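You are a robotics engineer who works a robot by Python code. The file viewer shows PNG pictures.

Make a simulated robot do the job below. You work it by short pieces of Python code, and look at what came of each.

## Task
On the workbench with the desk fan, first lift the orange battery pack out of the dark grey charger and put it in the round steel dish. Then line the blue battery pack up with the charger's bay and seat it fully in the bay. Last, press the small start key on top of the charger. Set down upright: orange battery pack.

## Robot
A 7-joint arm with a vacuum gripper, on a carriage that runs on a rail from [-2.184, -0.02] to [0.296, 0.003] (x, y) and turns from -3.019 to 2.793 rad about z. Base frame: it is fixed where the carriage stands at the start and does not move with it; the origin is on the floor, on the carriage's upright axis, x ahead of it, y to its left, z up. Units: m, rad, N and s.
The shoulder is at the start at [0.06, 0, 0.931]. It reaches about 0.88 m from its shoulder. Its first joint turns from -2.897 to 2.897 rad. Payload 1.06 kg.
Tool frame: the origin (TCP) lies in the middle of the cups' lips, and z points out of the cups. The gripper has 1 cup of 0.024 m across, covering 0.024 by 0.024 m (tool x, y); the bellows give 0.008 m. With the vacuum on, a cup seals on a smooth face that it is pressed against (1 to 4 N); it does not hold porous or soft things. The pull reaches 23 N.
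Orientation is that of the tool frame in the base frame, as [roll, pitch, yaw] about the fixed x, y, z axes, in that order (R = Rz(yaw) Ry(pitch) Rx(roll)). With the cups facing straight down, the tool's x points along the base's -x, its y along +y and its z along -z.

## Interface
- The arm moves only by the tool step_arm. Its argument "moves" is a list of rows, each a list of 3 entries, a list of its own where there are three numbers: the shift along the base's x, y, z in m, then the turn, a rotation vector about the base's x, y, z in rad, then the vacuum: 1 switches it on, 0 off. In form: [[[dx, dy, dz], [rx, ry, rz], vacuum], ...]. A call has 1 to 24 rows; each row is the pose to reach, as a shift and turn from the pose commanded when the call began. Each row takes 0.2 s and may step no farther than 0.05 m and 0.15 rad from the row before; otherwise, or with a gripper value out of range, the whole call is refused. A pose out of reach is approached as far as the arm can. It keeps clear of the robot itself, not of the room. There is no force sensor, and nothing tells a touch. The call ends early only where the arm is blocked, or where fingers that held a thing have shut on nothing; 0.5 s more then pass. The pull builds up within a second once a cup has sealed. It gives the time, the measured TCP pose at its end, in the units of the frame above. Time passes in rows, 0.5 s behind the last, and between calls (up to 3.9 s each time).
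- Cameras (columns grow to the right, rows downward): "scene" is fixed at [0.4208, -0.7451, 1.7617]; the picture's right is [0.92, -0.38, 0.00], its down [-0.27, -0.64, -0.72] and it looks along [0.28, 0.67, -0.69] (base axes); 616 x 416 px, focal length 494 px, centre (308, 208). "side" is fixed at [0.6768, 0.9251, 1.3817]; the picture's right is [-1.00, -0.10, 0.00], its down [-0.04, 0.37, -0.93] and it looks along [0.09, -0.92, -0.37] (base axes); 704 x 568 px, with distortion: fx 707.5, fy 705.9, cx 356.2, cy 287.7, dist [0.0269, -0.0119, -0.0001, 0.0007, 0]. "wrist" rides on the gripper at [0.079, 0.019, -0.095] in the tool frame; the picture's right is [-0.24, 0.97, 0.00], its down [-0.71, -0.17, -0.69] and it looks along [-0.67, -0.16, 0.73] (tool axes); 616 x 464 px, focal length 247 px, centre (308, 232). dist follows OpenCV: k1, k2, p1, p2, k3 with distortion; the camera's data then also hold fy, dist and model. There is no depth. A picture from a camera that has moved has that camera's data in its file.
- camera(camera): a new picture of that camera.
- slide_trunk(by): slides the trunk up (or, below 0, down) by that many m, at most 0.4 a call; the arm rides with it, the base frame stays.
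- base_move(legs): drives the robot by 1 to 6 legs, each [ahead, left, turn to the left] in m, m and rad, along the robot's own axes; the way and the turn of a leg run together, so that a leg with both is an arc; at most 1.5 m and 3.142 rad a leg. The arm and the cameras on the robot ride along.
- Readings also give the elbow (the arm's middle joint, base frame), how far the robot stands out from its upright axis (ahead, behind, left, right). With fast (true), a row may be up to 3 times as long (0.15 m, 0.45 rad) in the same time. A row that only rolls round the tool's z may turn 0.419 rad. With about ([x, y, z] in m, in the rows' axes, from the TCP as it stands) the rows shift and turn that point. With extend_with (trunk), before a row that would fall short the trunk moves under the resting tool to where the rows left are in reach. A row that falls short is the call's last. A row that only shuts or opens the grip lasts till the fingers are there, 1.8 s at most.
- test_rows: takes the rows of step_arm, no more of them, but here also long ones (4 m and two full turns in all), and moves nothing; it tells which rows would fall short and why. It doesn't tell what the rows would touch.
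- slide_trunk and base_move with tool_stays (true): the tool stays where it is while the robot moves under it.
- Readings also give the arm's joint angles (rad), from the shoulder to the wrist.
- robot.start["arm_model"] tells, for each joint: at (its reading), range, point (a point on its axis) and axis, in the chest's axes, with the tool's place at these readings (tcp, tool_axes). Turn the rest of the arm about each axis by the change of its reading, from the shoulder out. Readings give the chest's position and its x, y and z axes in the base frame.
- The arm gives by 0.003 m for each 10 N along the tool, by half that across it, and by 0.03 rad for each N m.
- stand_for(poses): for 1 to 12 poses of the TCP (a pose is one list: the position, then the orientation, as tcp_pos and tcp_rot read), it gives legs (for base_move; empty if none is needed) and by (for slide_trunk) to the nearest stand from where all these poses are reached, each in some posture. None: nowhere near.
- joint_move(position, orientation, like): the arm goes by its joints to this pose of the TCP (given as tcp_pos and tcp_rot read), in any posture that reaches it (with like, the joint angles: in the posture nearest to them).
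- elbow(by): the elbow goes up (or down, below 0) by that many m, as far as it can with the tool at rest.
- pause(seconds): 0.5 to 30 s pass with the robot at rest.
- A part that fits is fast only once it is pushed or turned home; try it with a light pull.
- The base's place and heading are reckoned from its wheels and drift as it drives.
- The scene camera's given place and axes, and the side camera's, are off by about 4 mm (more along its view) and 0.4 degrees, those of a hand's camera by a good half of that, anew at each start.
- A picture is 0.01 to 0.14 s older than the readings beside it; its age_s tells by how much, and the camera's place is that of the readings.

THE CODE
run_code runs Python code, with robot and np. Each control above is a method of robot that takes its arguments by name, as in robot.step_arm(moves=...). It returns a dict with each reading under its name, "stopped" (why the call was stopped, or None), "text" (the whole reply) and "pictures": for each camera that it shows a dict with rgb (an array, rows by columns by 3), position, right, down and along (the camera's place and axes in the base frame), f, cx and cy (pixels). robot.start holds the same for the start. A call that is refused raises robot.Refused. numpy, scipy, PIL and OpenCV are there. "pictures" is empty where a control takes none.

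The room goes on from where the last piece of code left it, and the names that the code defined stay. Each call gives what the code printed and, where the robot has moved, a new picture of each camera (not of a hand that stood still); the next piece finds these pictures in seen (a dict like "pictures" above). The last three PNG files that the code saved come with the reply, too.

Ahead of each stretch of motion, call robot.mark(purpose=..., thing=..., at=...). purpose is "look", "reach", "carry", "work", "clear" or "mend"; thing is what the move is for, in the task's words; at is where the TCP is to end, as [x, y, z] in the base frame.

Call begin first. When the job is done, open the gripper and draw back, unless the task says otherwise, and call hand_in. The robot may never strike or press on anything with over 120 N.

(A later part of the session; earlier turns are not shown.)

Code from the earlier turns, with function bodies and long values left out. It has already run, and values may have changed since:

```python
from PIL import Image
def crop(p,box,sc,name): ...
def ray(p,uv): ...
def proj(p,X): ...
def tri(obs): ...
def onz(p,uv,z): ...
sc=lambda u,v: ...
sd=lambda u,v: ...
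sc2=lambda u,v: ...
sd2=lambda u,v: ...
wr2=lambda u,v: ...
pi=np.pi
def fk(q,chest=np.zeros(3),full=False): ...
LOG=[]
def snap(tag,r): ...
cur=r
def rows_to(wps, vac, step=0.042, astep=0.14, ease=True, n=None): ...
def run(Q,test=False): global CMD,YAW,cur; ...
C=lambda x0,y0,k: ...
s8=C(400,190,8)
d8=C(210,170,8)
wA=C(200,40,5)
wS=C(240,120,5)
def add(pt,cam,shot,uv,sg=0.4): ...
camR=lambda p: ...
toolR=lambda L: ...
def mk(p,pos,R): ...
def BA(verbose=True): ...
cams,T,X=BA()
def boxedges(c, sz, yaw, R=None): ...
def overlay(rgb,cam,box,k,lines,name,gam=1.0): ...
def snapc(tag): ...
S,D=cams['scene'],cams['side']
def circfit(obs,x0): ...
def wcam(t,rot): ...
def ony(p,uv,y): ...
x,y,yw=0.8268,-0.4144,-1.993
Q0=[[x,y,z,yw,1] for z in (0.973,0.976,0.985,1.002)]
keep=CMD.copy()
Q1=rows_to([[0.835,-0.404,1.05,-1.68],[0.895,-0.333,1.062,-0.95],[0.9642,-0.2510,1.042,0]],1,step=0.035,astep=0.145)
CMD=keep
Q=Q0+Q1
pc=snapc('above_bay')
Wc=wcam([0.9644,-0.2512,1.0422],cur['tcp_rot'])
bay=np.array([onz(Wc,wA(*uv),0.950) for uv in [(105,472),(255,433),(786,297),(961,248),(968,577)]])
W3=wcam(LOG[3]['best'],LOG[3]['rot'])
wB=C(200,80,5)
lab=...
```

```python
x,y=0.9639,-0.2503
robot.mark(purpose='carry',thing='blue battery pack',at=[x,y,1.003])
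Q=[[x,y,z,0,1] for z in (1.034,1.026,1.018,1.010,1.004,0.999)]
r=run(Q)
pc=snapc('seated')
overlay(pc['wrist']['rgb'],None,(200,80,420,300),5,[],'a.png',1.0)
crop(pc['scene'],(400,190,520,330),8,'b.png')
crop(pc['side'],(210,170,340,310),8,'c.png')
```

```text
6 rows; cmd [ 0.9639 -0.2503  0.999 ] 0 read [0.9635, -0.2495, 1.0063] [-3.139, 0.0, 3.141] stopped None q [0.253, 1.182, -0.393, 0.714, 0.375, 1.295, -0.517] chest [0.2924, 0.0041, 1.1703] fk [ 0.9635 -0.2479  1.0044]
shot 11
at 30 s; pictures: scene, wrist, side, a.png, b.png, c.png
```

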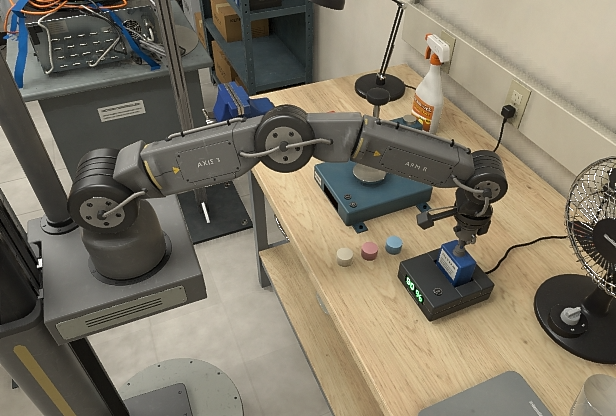

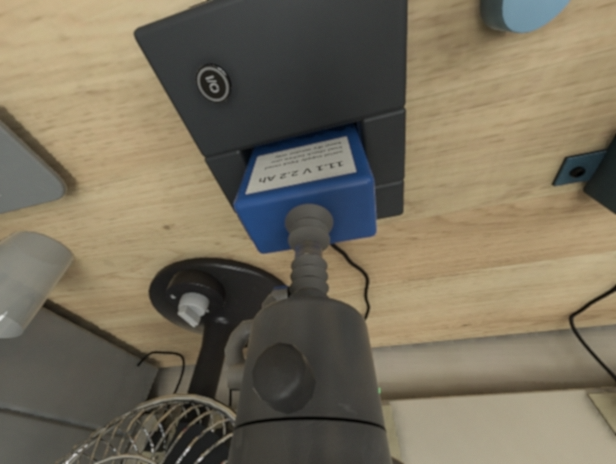

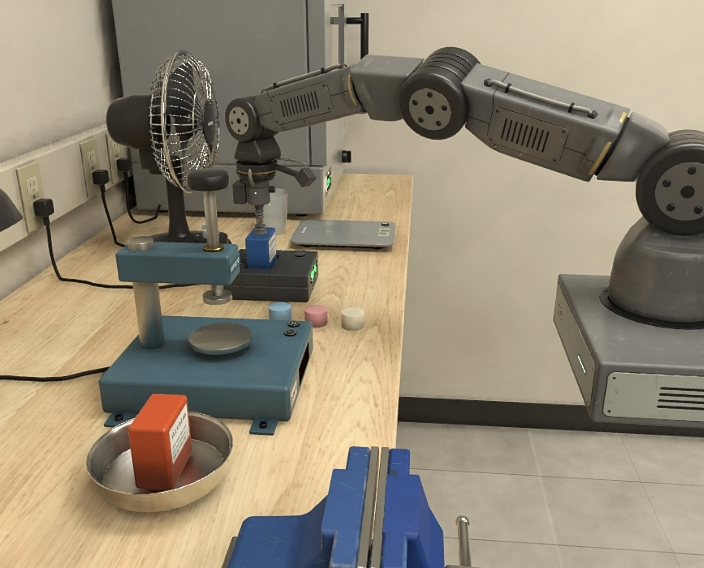

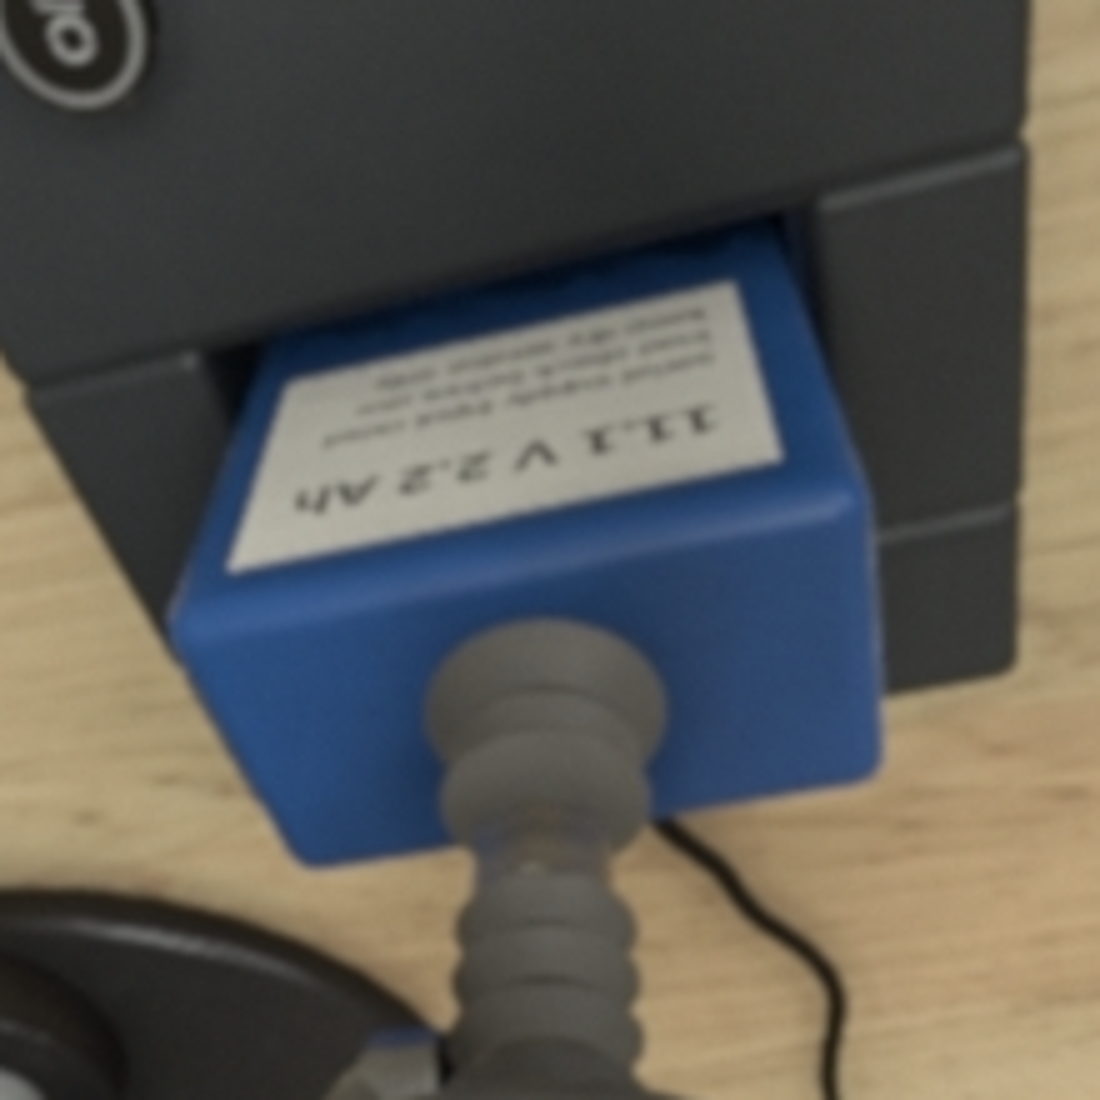

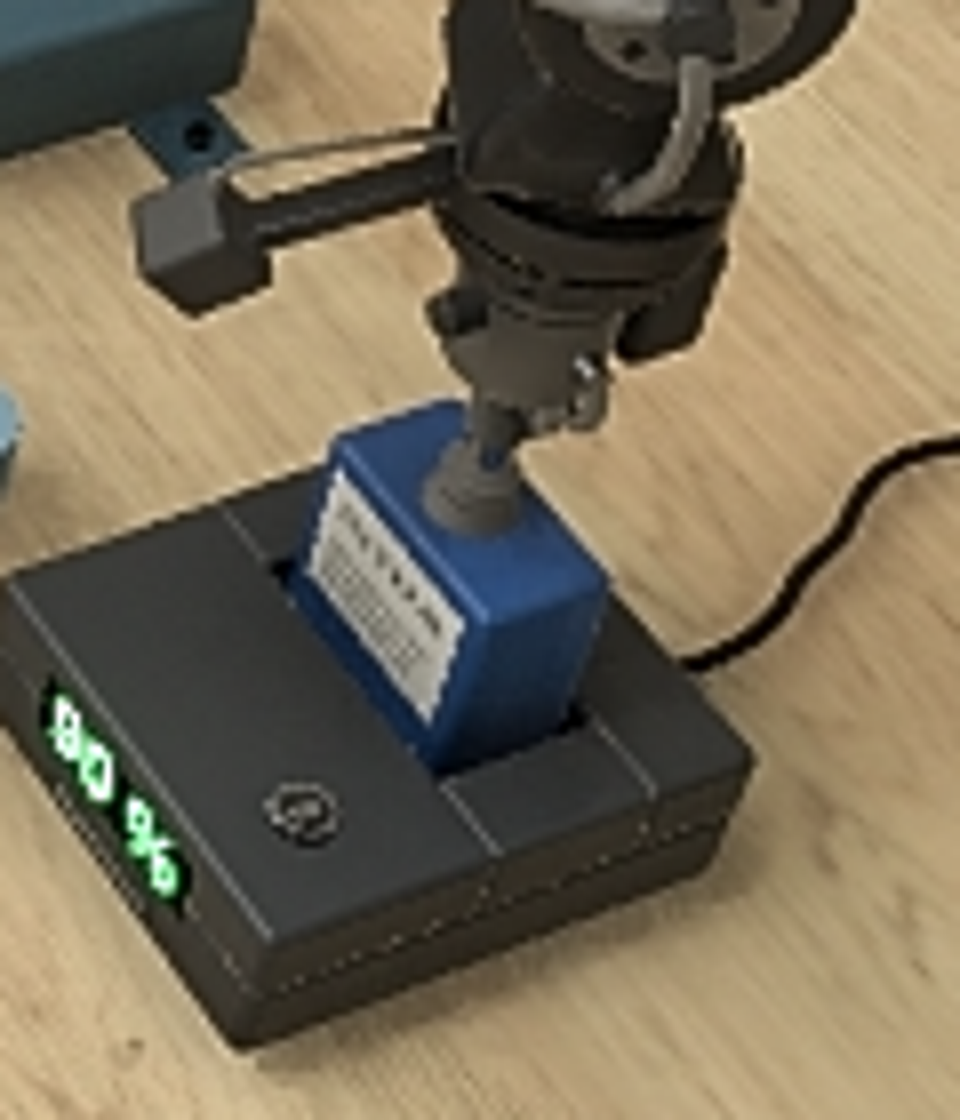

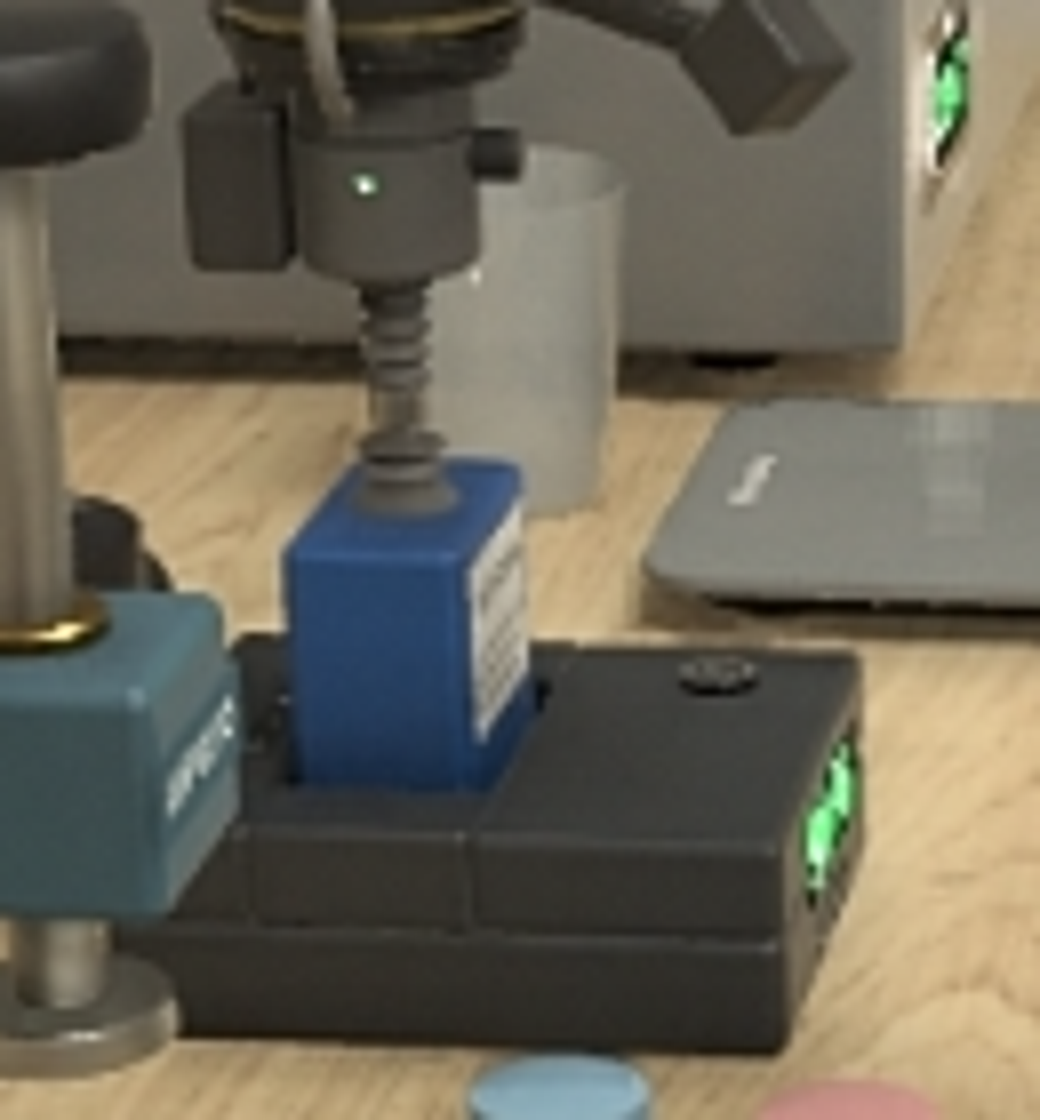

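```python
W4=wcam([0.964,-0.2512,1.0705],LOG[4]['rot'])
print('key',tri([(cams[2],wA(178,165)),(W4,wA(200,100)),(Wc,wA(155,140)),(W3,(214.5,82.5)),(D,d8(719,668)),(S,s8(302,810)),(cams[1],wS(512,562))]))
robot.mark(purpose='clear',thing='blue battery pack',at=[x,y,1.022])
Q=[[x,y,z,0,0] for z in (1.001,1.003,1.004,1.009,1.022)]
r=run(Q)
pc=snapc('blue_released')
a=np.asarray(pc['side']['rgb']).astype(int)[205:275,248:272]
m=(a[...,2]>a[...,0]+25);top=205+np.where(m.sum(1)>3)[0].min();print('blue top row',top)
if top>=225:
    robot.mark(purpose='reach',thing='start key',at=[0.902,-0.2865,0.956])
    Q=rows_to([[0.935,-0.268,1.028,-0.35],[0.906,-0.2845,1.01,-0.75],[0.902,-0.2865,0.978,-1.0]],0,step=0.025,astep=0.145)
    print(np.array(Q));r=run(Q)
    pc=snapc('above_key')
overlay(pc['wrist']['rgb'],None,(200,80,420,300),5,[],'a.png',0.7)
crop(pc['scene'](0) if False else pc['scene'],(390,190,510,330),8,'b.png')
crop(pc['side'],(210,170,340,310),8,'c.png')
```

```text
key (array([ 0.9017, -0.2865,  0.9549]), [0.0007, 0.0008, 0.0004, 0.0009, 0.0011, 0.0011, 0.0004])
5 rows; cmd [ 0.9639 -0.2503  1.022 ] 0 read [0.9625, -0.2508, 1.0225] [-3.139, 0.0, 3.141] stopped None q [0.257, 1.161, -0.393, 0.705, 0.368, 1.323, -0.515] chest [0.2936, 0.003, 1.1701] fk [ 0.9639 -0.2506  1.0209]
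shot 12
blue top row 228
[[ 0.9571 -0.2545  1.025  -0.0786  0.    ]
 [ 0.9452 -0.2619  1.0275 -0.2214  0.    ]
 [ 0.9339 -0.2687  1.028  -0.3643  0.    ]
 [ 0.9215 -0.2758  1.0244 -0.5071  0.    ]
 [ 0.9105 -0.2821  1.0167 -0.65    0.    ]
 [ 0.905  -0.285   1.0064 -0.7929  0.    ]
 [ 0.9024 -0.2863  0.9881 -0.9357  0.    ]
 [ 0.902  -0.2865  0.978  -1.      0.    ]]
8 rows; cmd [ 0.902  -0.2865  0.978 ] -1.0 read [0.9036, -0.2878, 0.9781] [3.141, 0.003, 2.137] stopped None q [0.213, 1.072, -0.531, 1.08, 0.52, 1.11, 0.267] chest [0.2937, 0.0031, 1.1701] fk [ 0.9039 -0.2849  0.9777]
shot 13
at 34 s; pictures: scene, wrist, side, a.png, b.png, c.png
```

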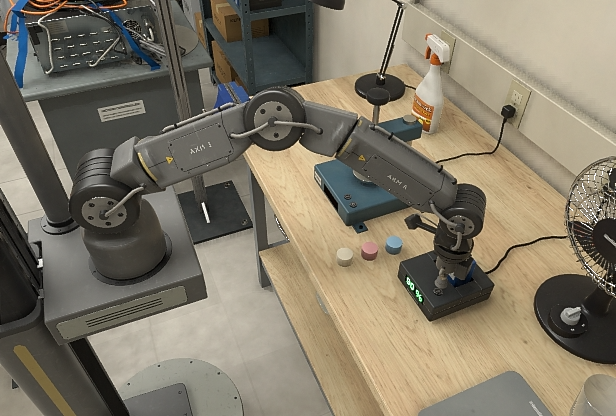

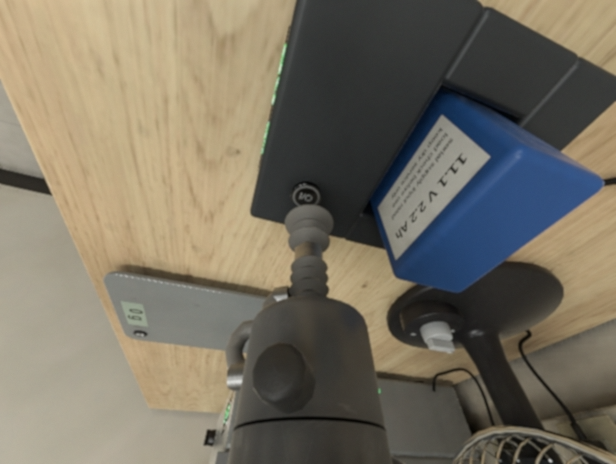

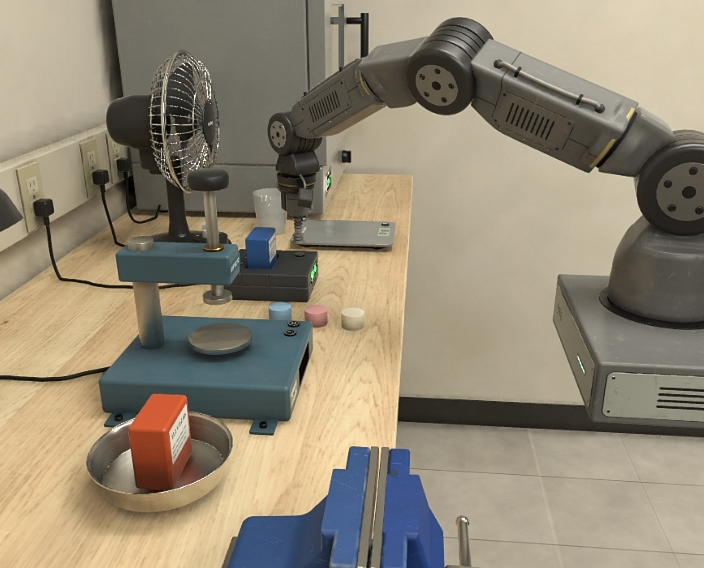

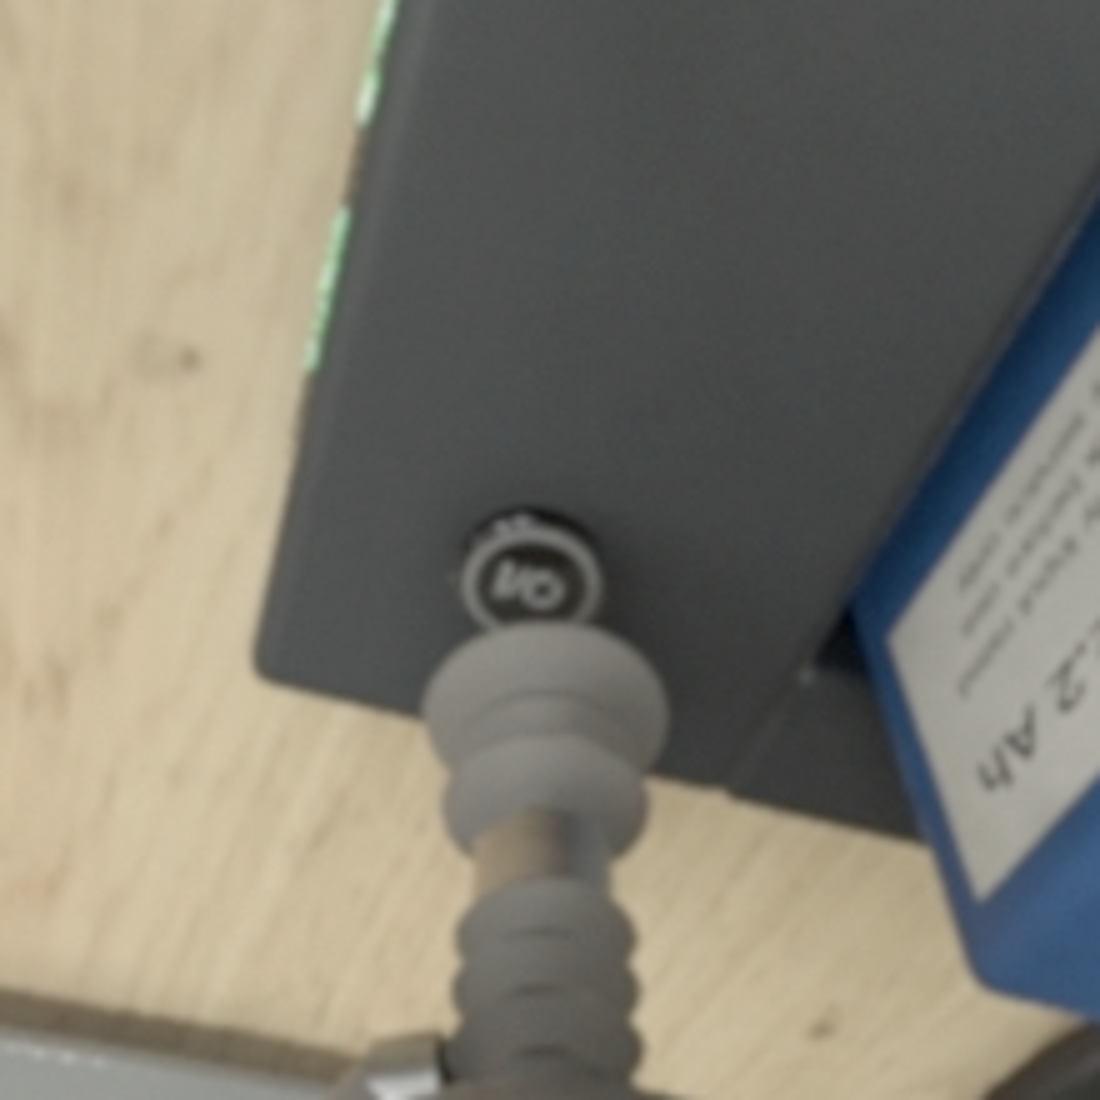

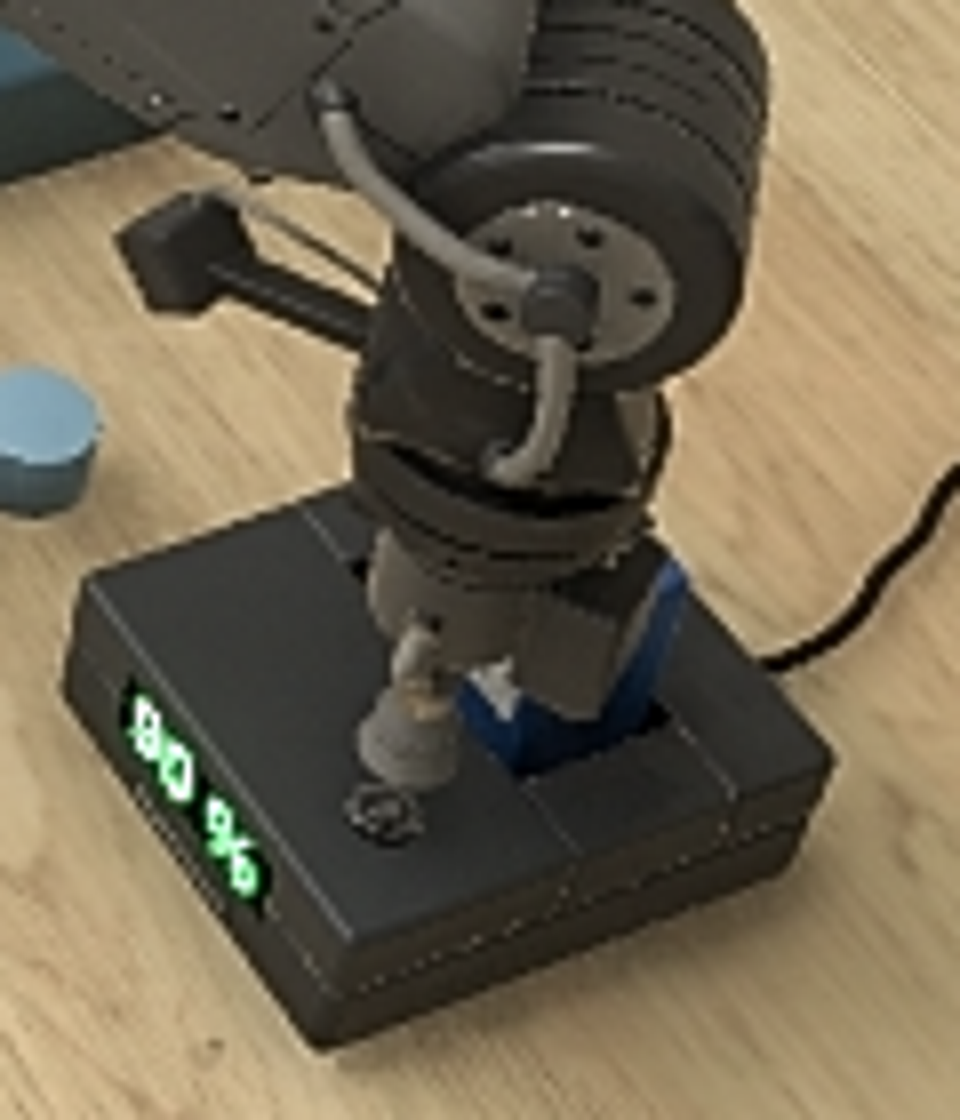

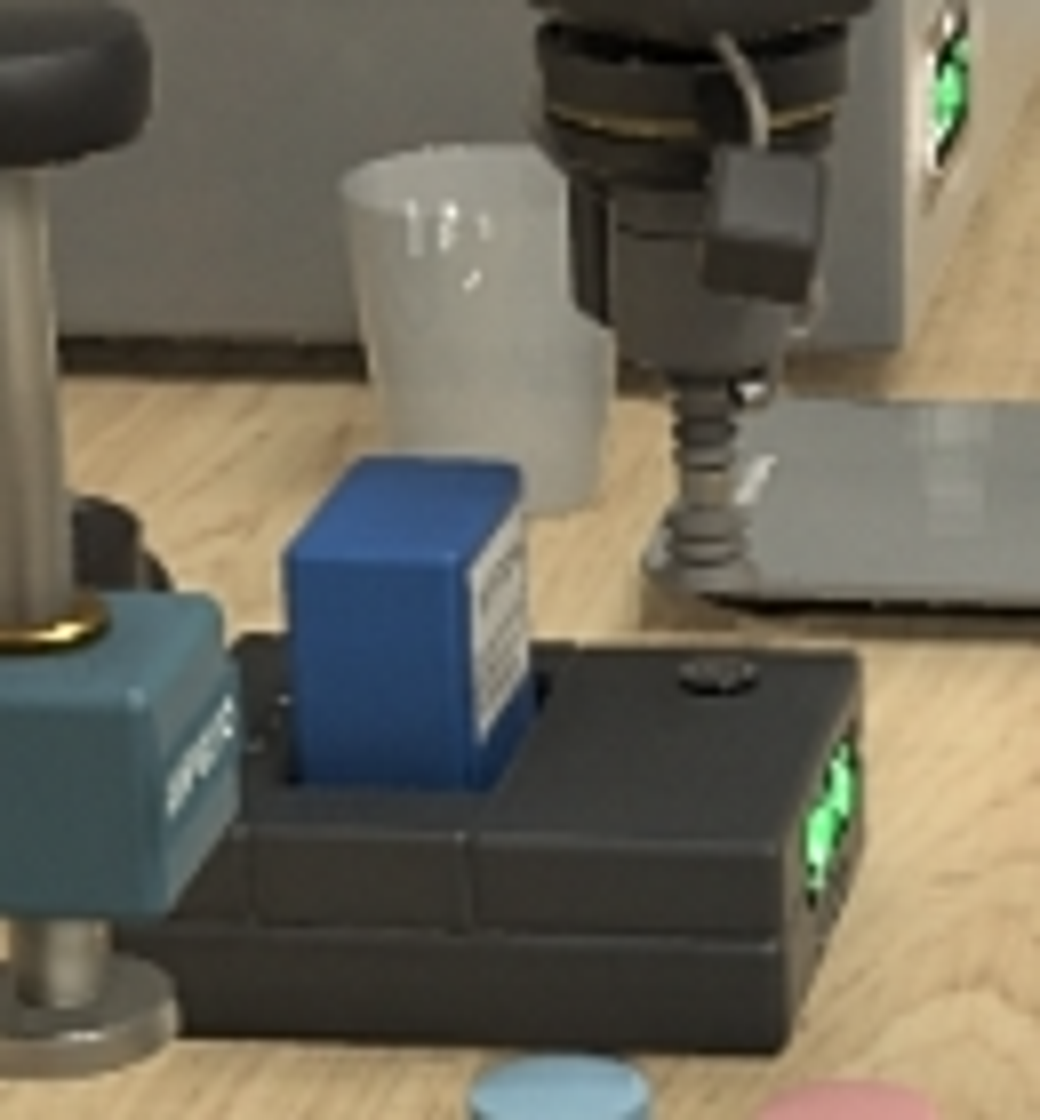

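```python
Wk=wcam([0.9025,-0.2865,0.978],cur['tcp_rot']);k=onz(Wk,wB(531,585),0.955);print(k)
kx,ky=0.9012,-0.2865
robot.mark(purpose='work',thing='start key',at=[kx,ky,0.948])
Q=[[kx,ky,z,-1.0,0] for z in (0.966,0.957,0.952,0.948)]
r=run(Q)
pc=snapc('pressed')
overlay(pc['wrist']['rgb'],None,(200,80,420,300),5,[],'a.png',0.7)
crop(pc['scene'],(390,190,510,330),8,'b.png')
crop(pc['side'],(210,170,340,310),8,'c.png')
```

```text
[ 0.9009 -0.2868  0.955 ]
4 rows; cmd [ 0.9012 -0.2865  0.948 ] -1.0 read [0.9011, -0.2861, 0.9501] [3.141, 0.005, 2.137] stopped None q [0.222, 1.114, -0.513, 1.084, 0.529, 1.061, 0.26] chest [0.2936, 0.003, 1.1701] fk [ 0.9027 -0.2856  0.9488]
shot 14
at 35 s; pictures: scene, wrist, side, a.png, b.png, c.png
```

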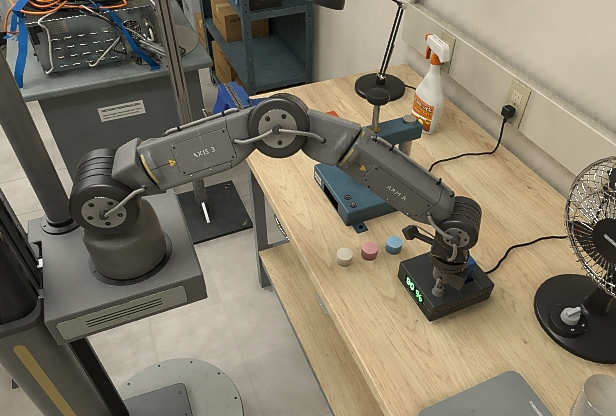

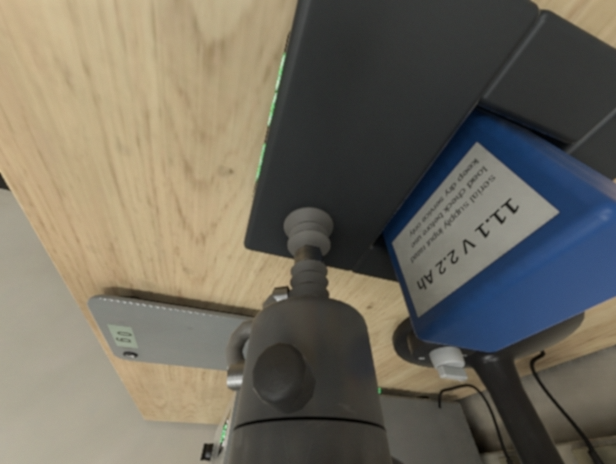

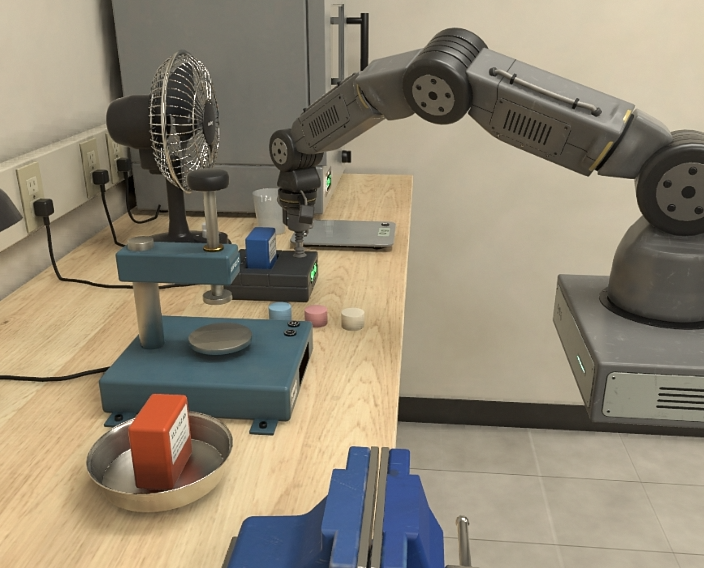

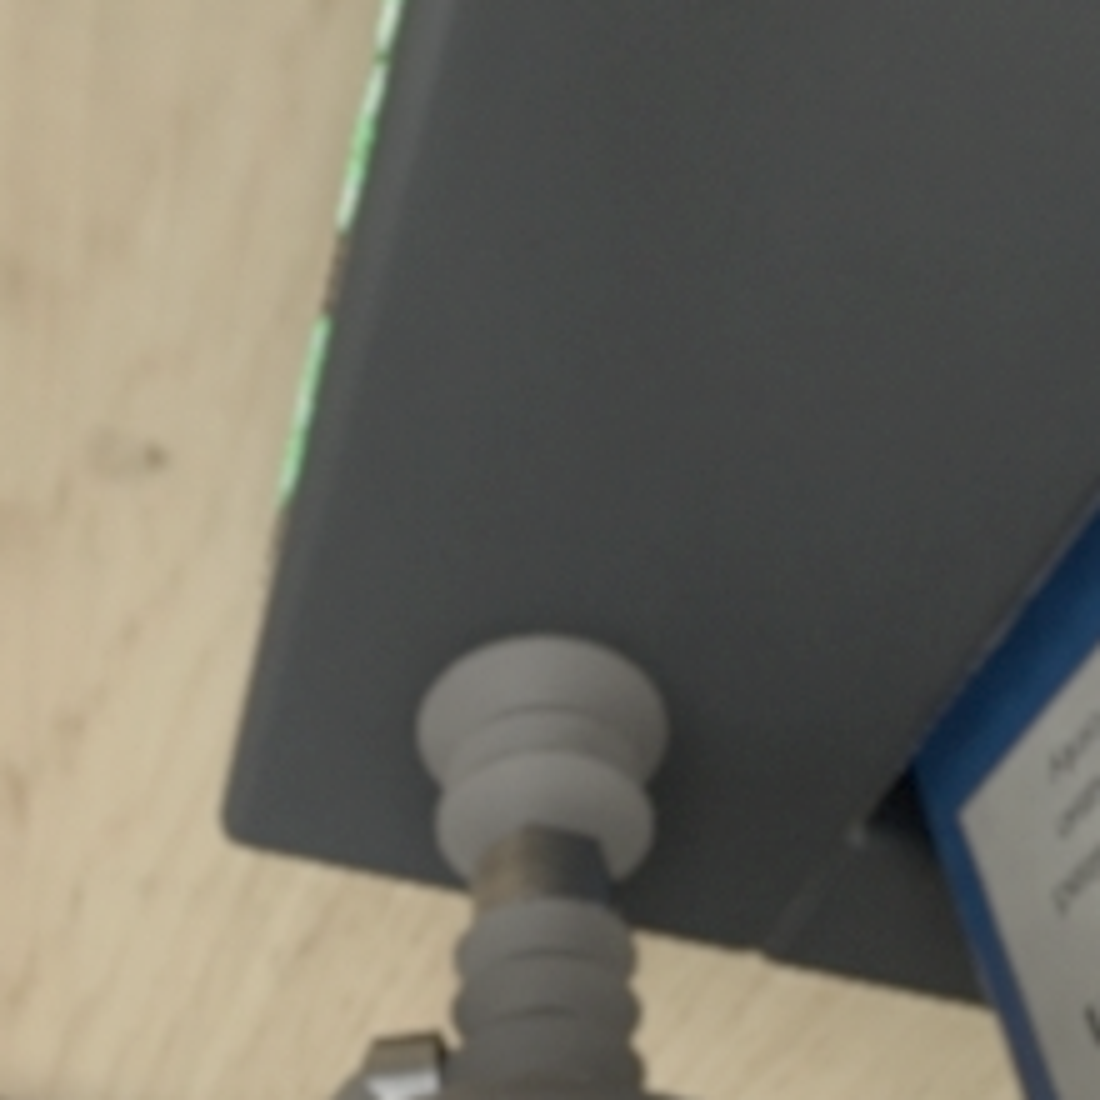

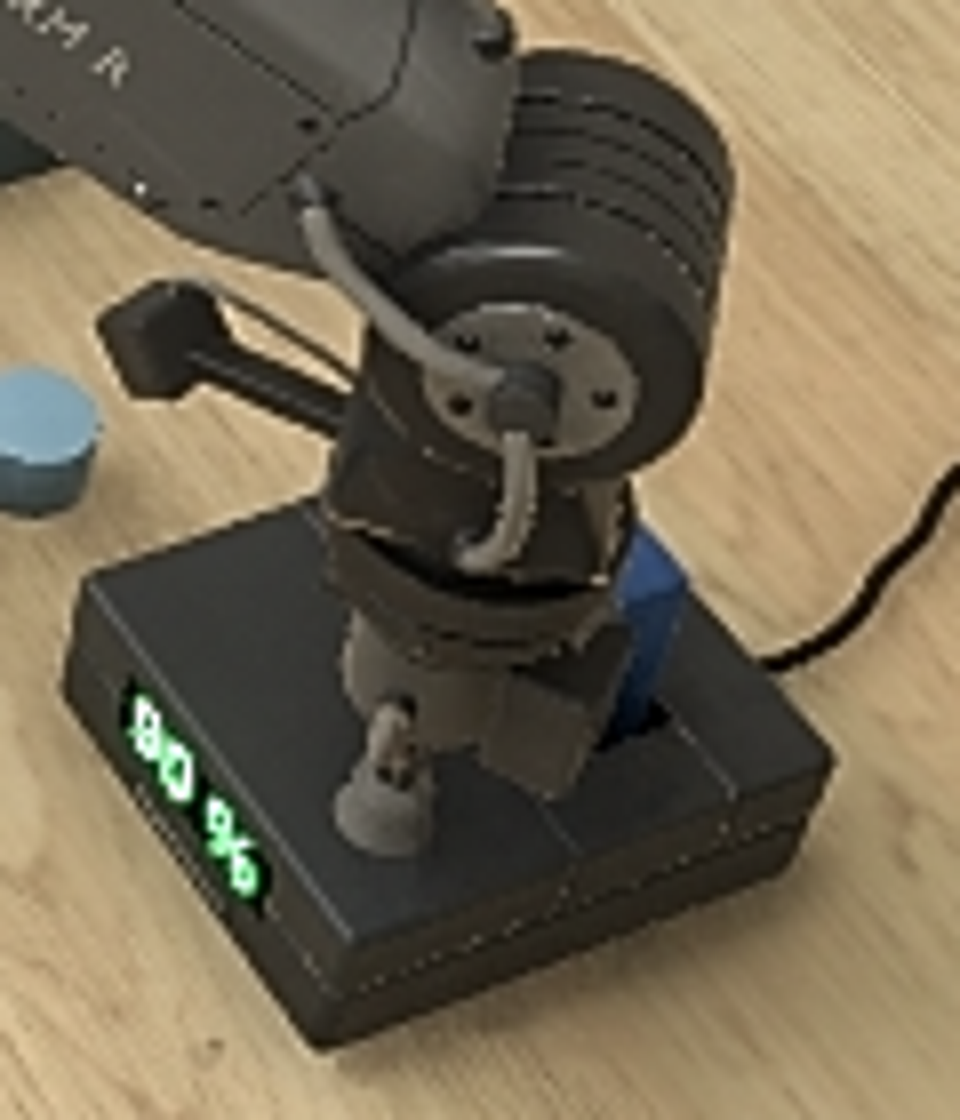

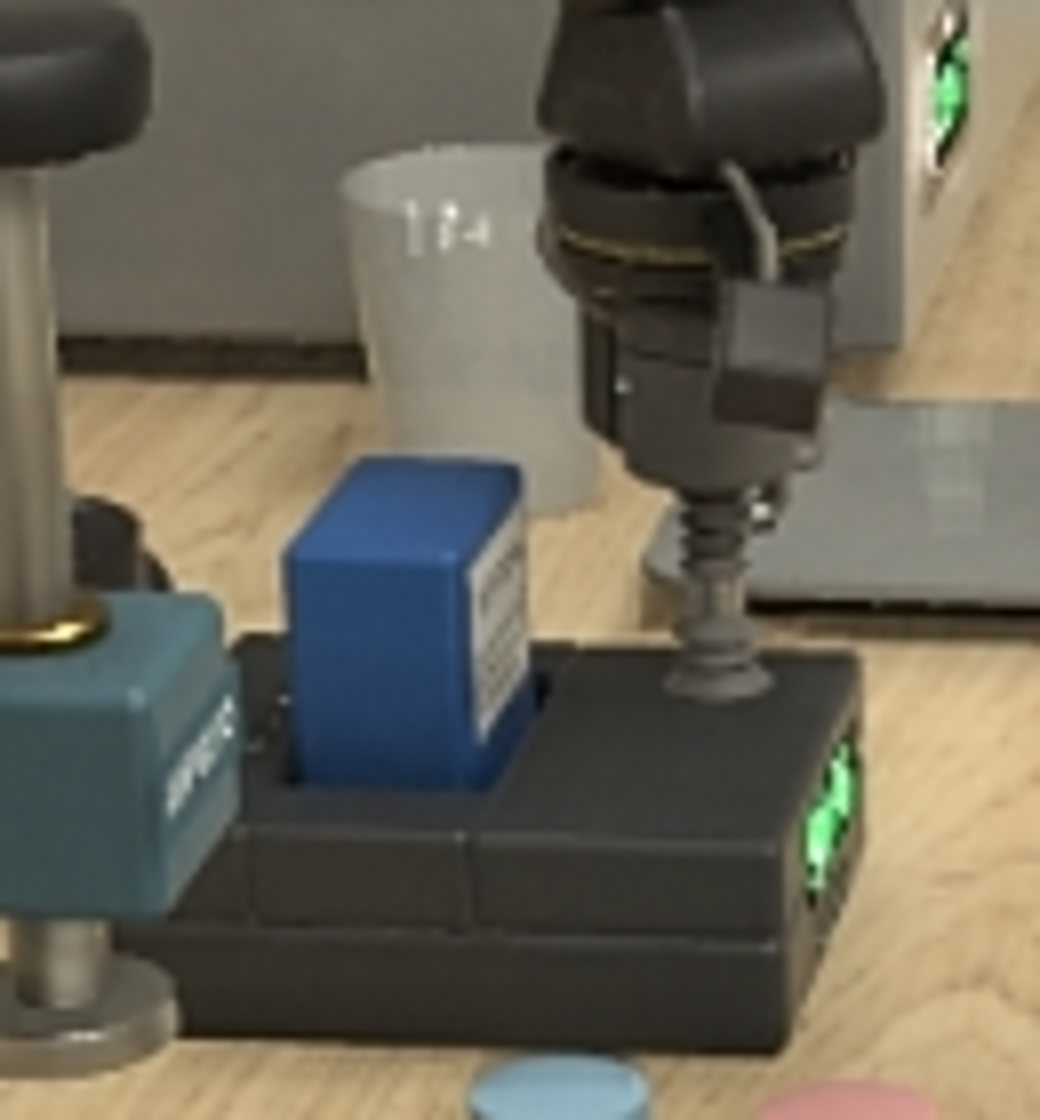

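```python
a=np.linspace(0,2*pi,200)
for dz in (0,0.001,0.002,0.003,0.004,0.005,0.006):
    rim=(proj(cams['he'],np.c_[0.012*np.cos(a),0.012*np.sin(a),0*a-dz])-[200,80])*5;print(dz,rim[:,0].min(),rim[:,0].max(),rim[:,1].min(),rim[np.argmin(rim[:,0]),1])
def strip(shots,cam,box,k,name,gam=0.7):
    ims=[]
    for i in shots:
        a=(255*(np.asarray(LOG[i]['pics'][cam]['rgb'])/255.)**gam).astype(np.uint8)
        im=Image.fromarray(a).crop(box);ims.append(np.array(im.resize((im.width*k,im.height*k),Image.BICUBIC)))
    Image.fromarray(np.hstack(ims)).save(name)
strip([0,7,13,14],'side',(230,240,260,280),10,'a.png')
strip([13,14],'wrist',(275,190,345,290),8,'b.png')
strip([7,13,14],'side',(282,215,320,270),10,'c.png')
```

```text
0 429.1953802332003 664.8616042385149 624.0991777852789 712.4726068852607
0.001 428.5793213758703 665.6212141235178 630.4883745328975 718.9874528315254
0.002 427.95602611030205 666.3897424520062 636.9575347527943 725.5788240713015
0.003 427.3253661817725 667.1673472162283 643.5081690624759 732.2480769031831
0.004 426.6872102867106 667.954190162425 650.1418263707006 738.996599867447
0.005 426.0414239815603 668.7504369029926 656.860095098479 745.8258147098353
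0.006 425.38786958835345 669.5562570326897 663.6646044470933 752.7371773801178
at 35 s; pictures: a.png, b.png, c.png
```

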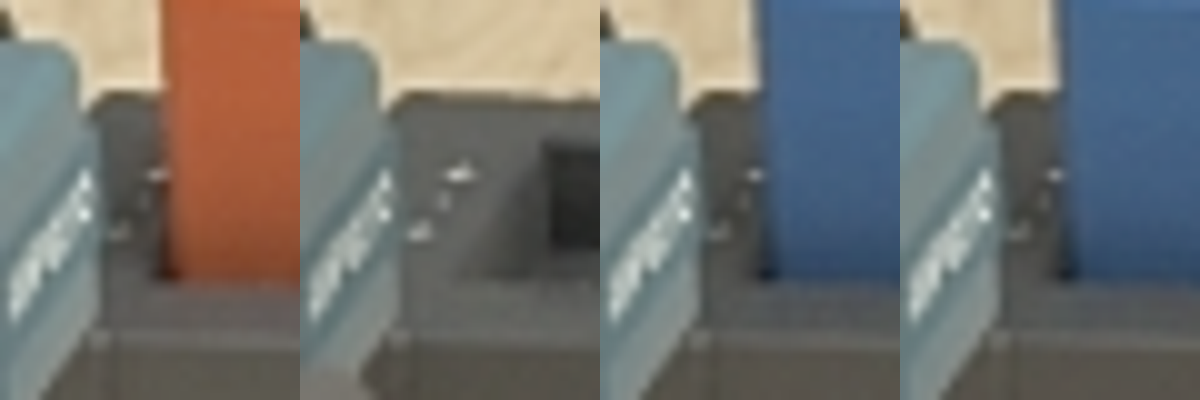

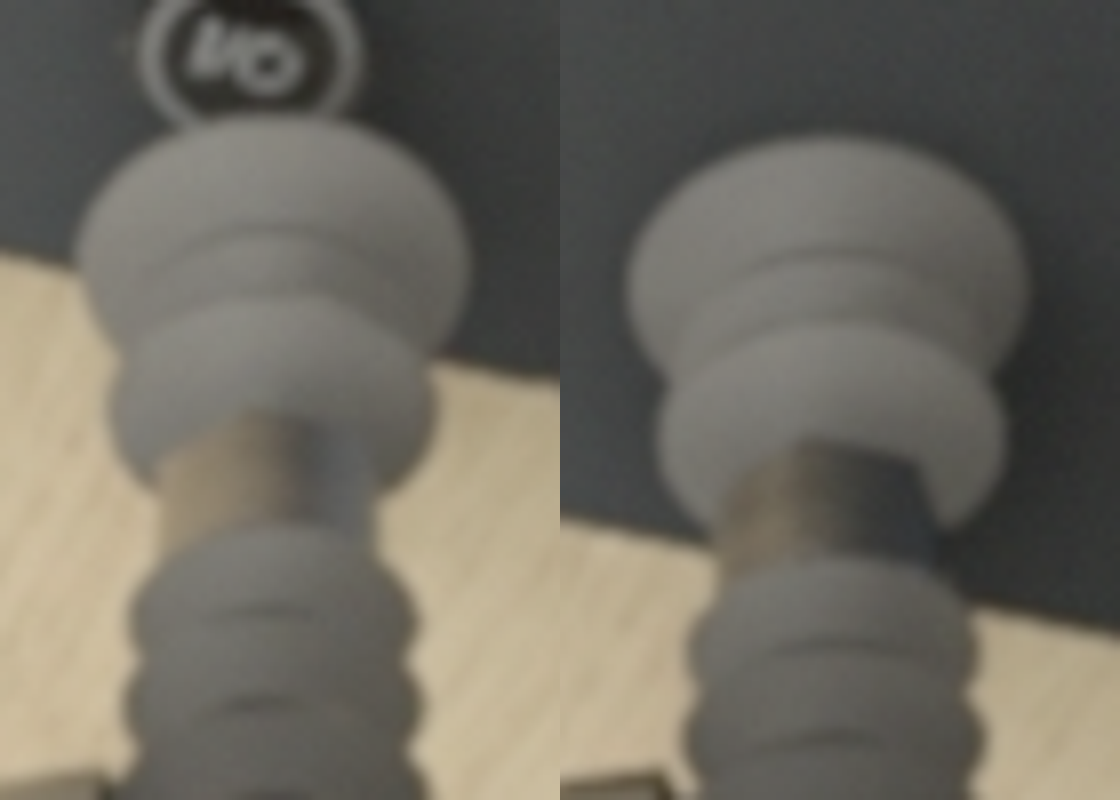

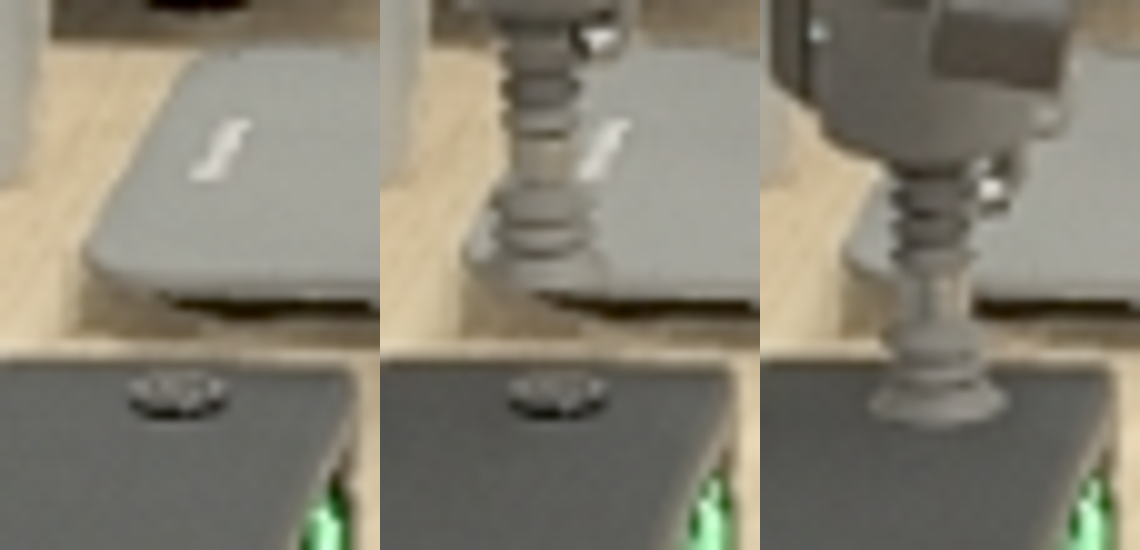

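```python
robot.mark(purpose='work',thing='start key',at=[kx,ky,0.944])
r=run([[kx,ky,0.944,-1.0,0]])
pc=snapc('pressed2')
strip([13,14,15],'side',(230,225,325,305),5,'a.png')
strip([13,14,15],'wrist',(275,190,345,290),6,'b.png')
strip([7,14,15],'side',(282,215,320,270),10,'c.png')
```

```text
1 rows; cmd [ 0.9012 -0.2865  0.944 ] -1.0 read [0.9015, -0.2869, 0.9462] [3.141, 0.005, 2.137] stopped None q [0.223, 1.119, -0.511, 1.084, 0.531, 1.056, 0.258] chest [0.2934, 0.0031, 1.1702] fk [ 0.9024 -0.2853  0.9456]
shot 15
at 36 s; pictures: scene, wrist, side, a.png, b.png, c.png
```

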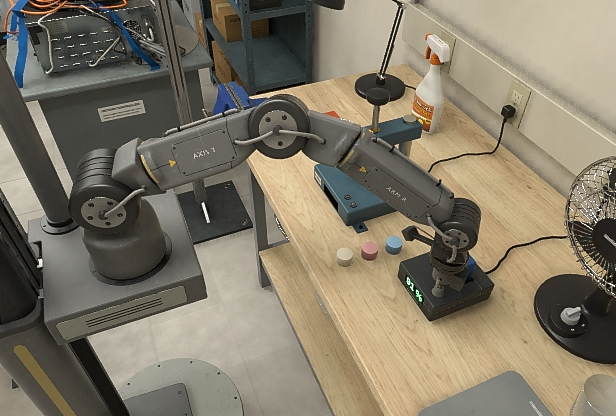

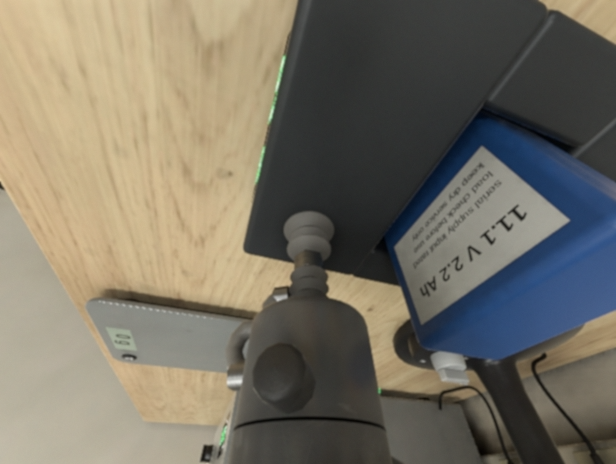

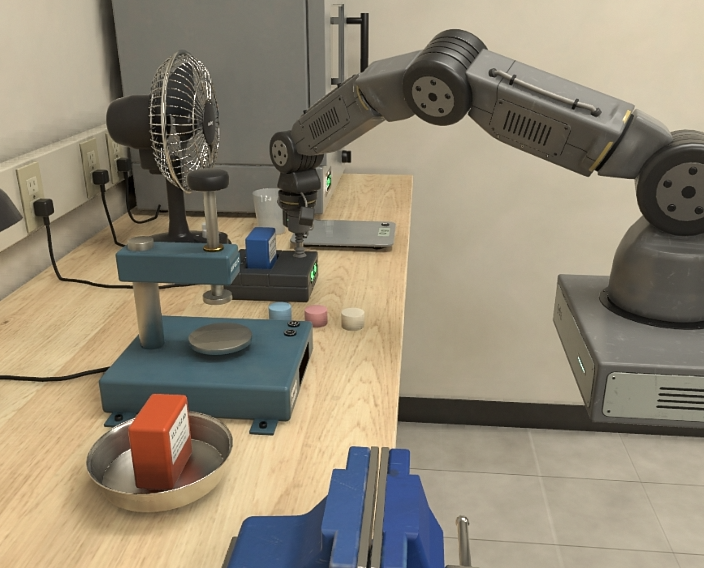

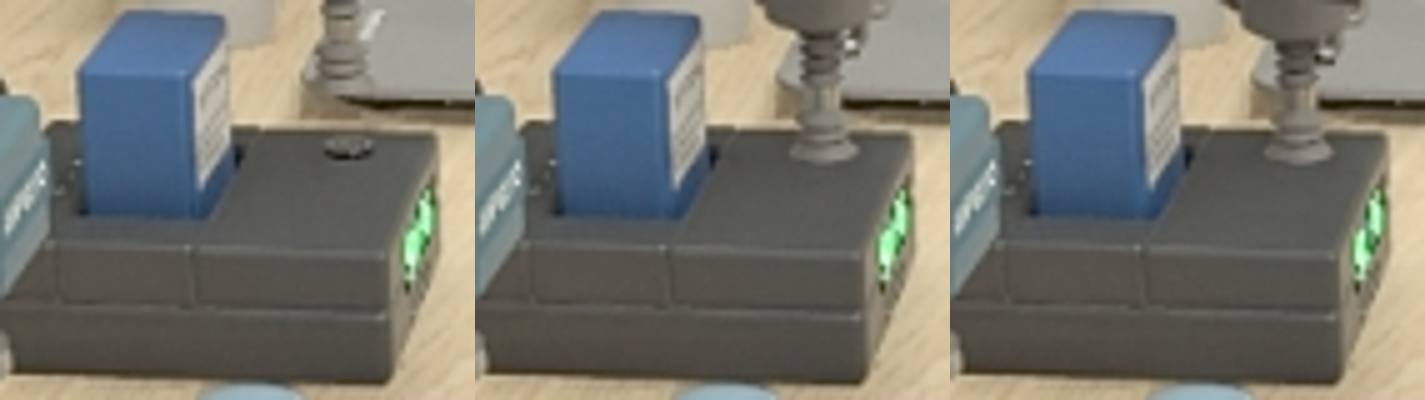

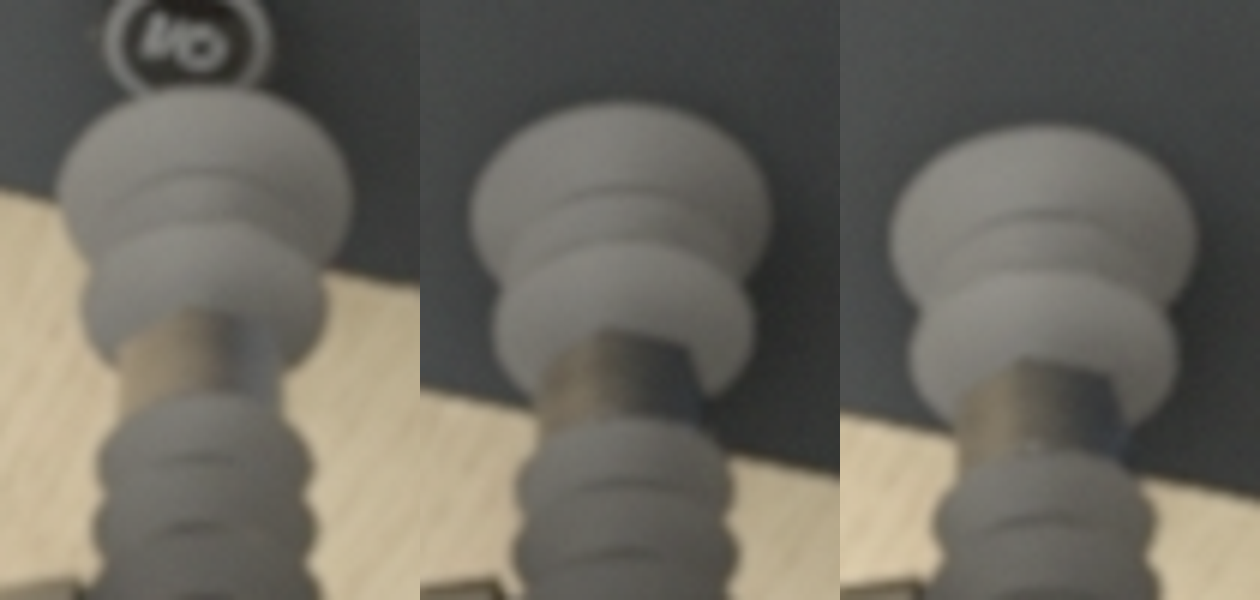

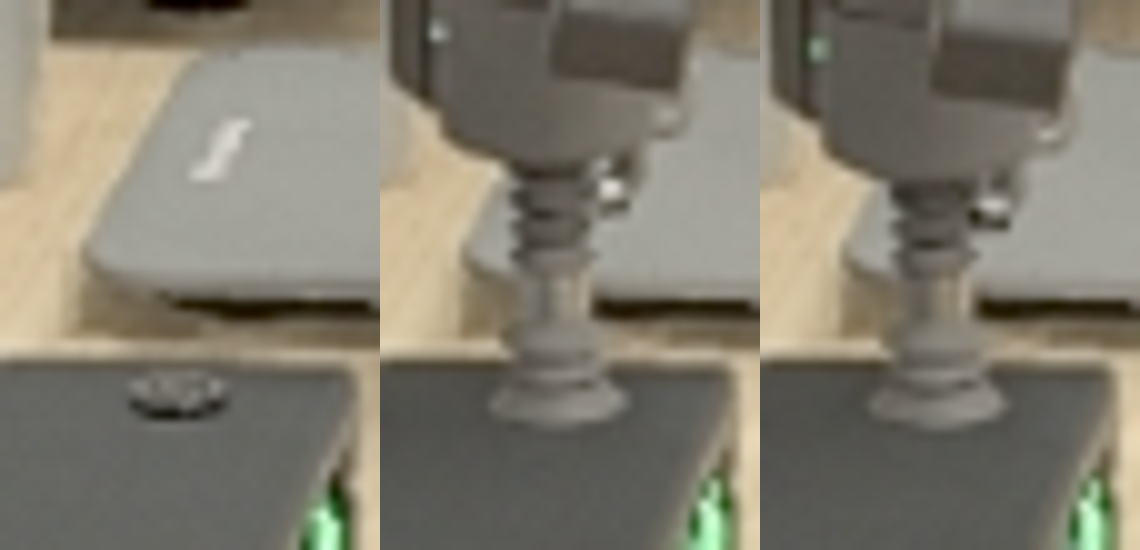

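```python
robot.mark(purpose='clear',thing='start key',at=[0.83,-0.28,1.11])
Q=rows_to([[kx,ky,0.985,-1.0],[0.88,-0.285,1.06,-1.0],[0.83,-0.28,1.11,-1.0]],0,step=0.038)
r=run(Q)
pc=snapc('final')
strip([0,16],'scene',(390,230,505,330),6,'a.png',0.9)
strip([0,16],'side',(225,215,330,310),6,'b.png',0.9)
strip([0,16],'side',(70,370,250,530),4,'c.png',1)
```

```text
7 rows; cmd [ 0.83 -0.28  1.11] -1.0 read [0.8295, -0.2791, 1.1114] [3.14, 0.003, 2.139] stopped None q [0.124, 0.698, -0.634, 1.388, 0.422, 1.189, 0.201] chest [0.2937, 0.003, 1.1697] fk [ 0.8296 -0.2788  1.1092]
shot 16
at 37 s; pictures: scene, wrist, side, a.png, b.png, c.png
```

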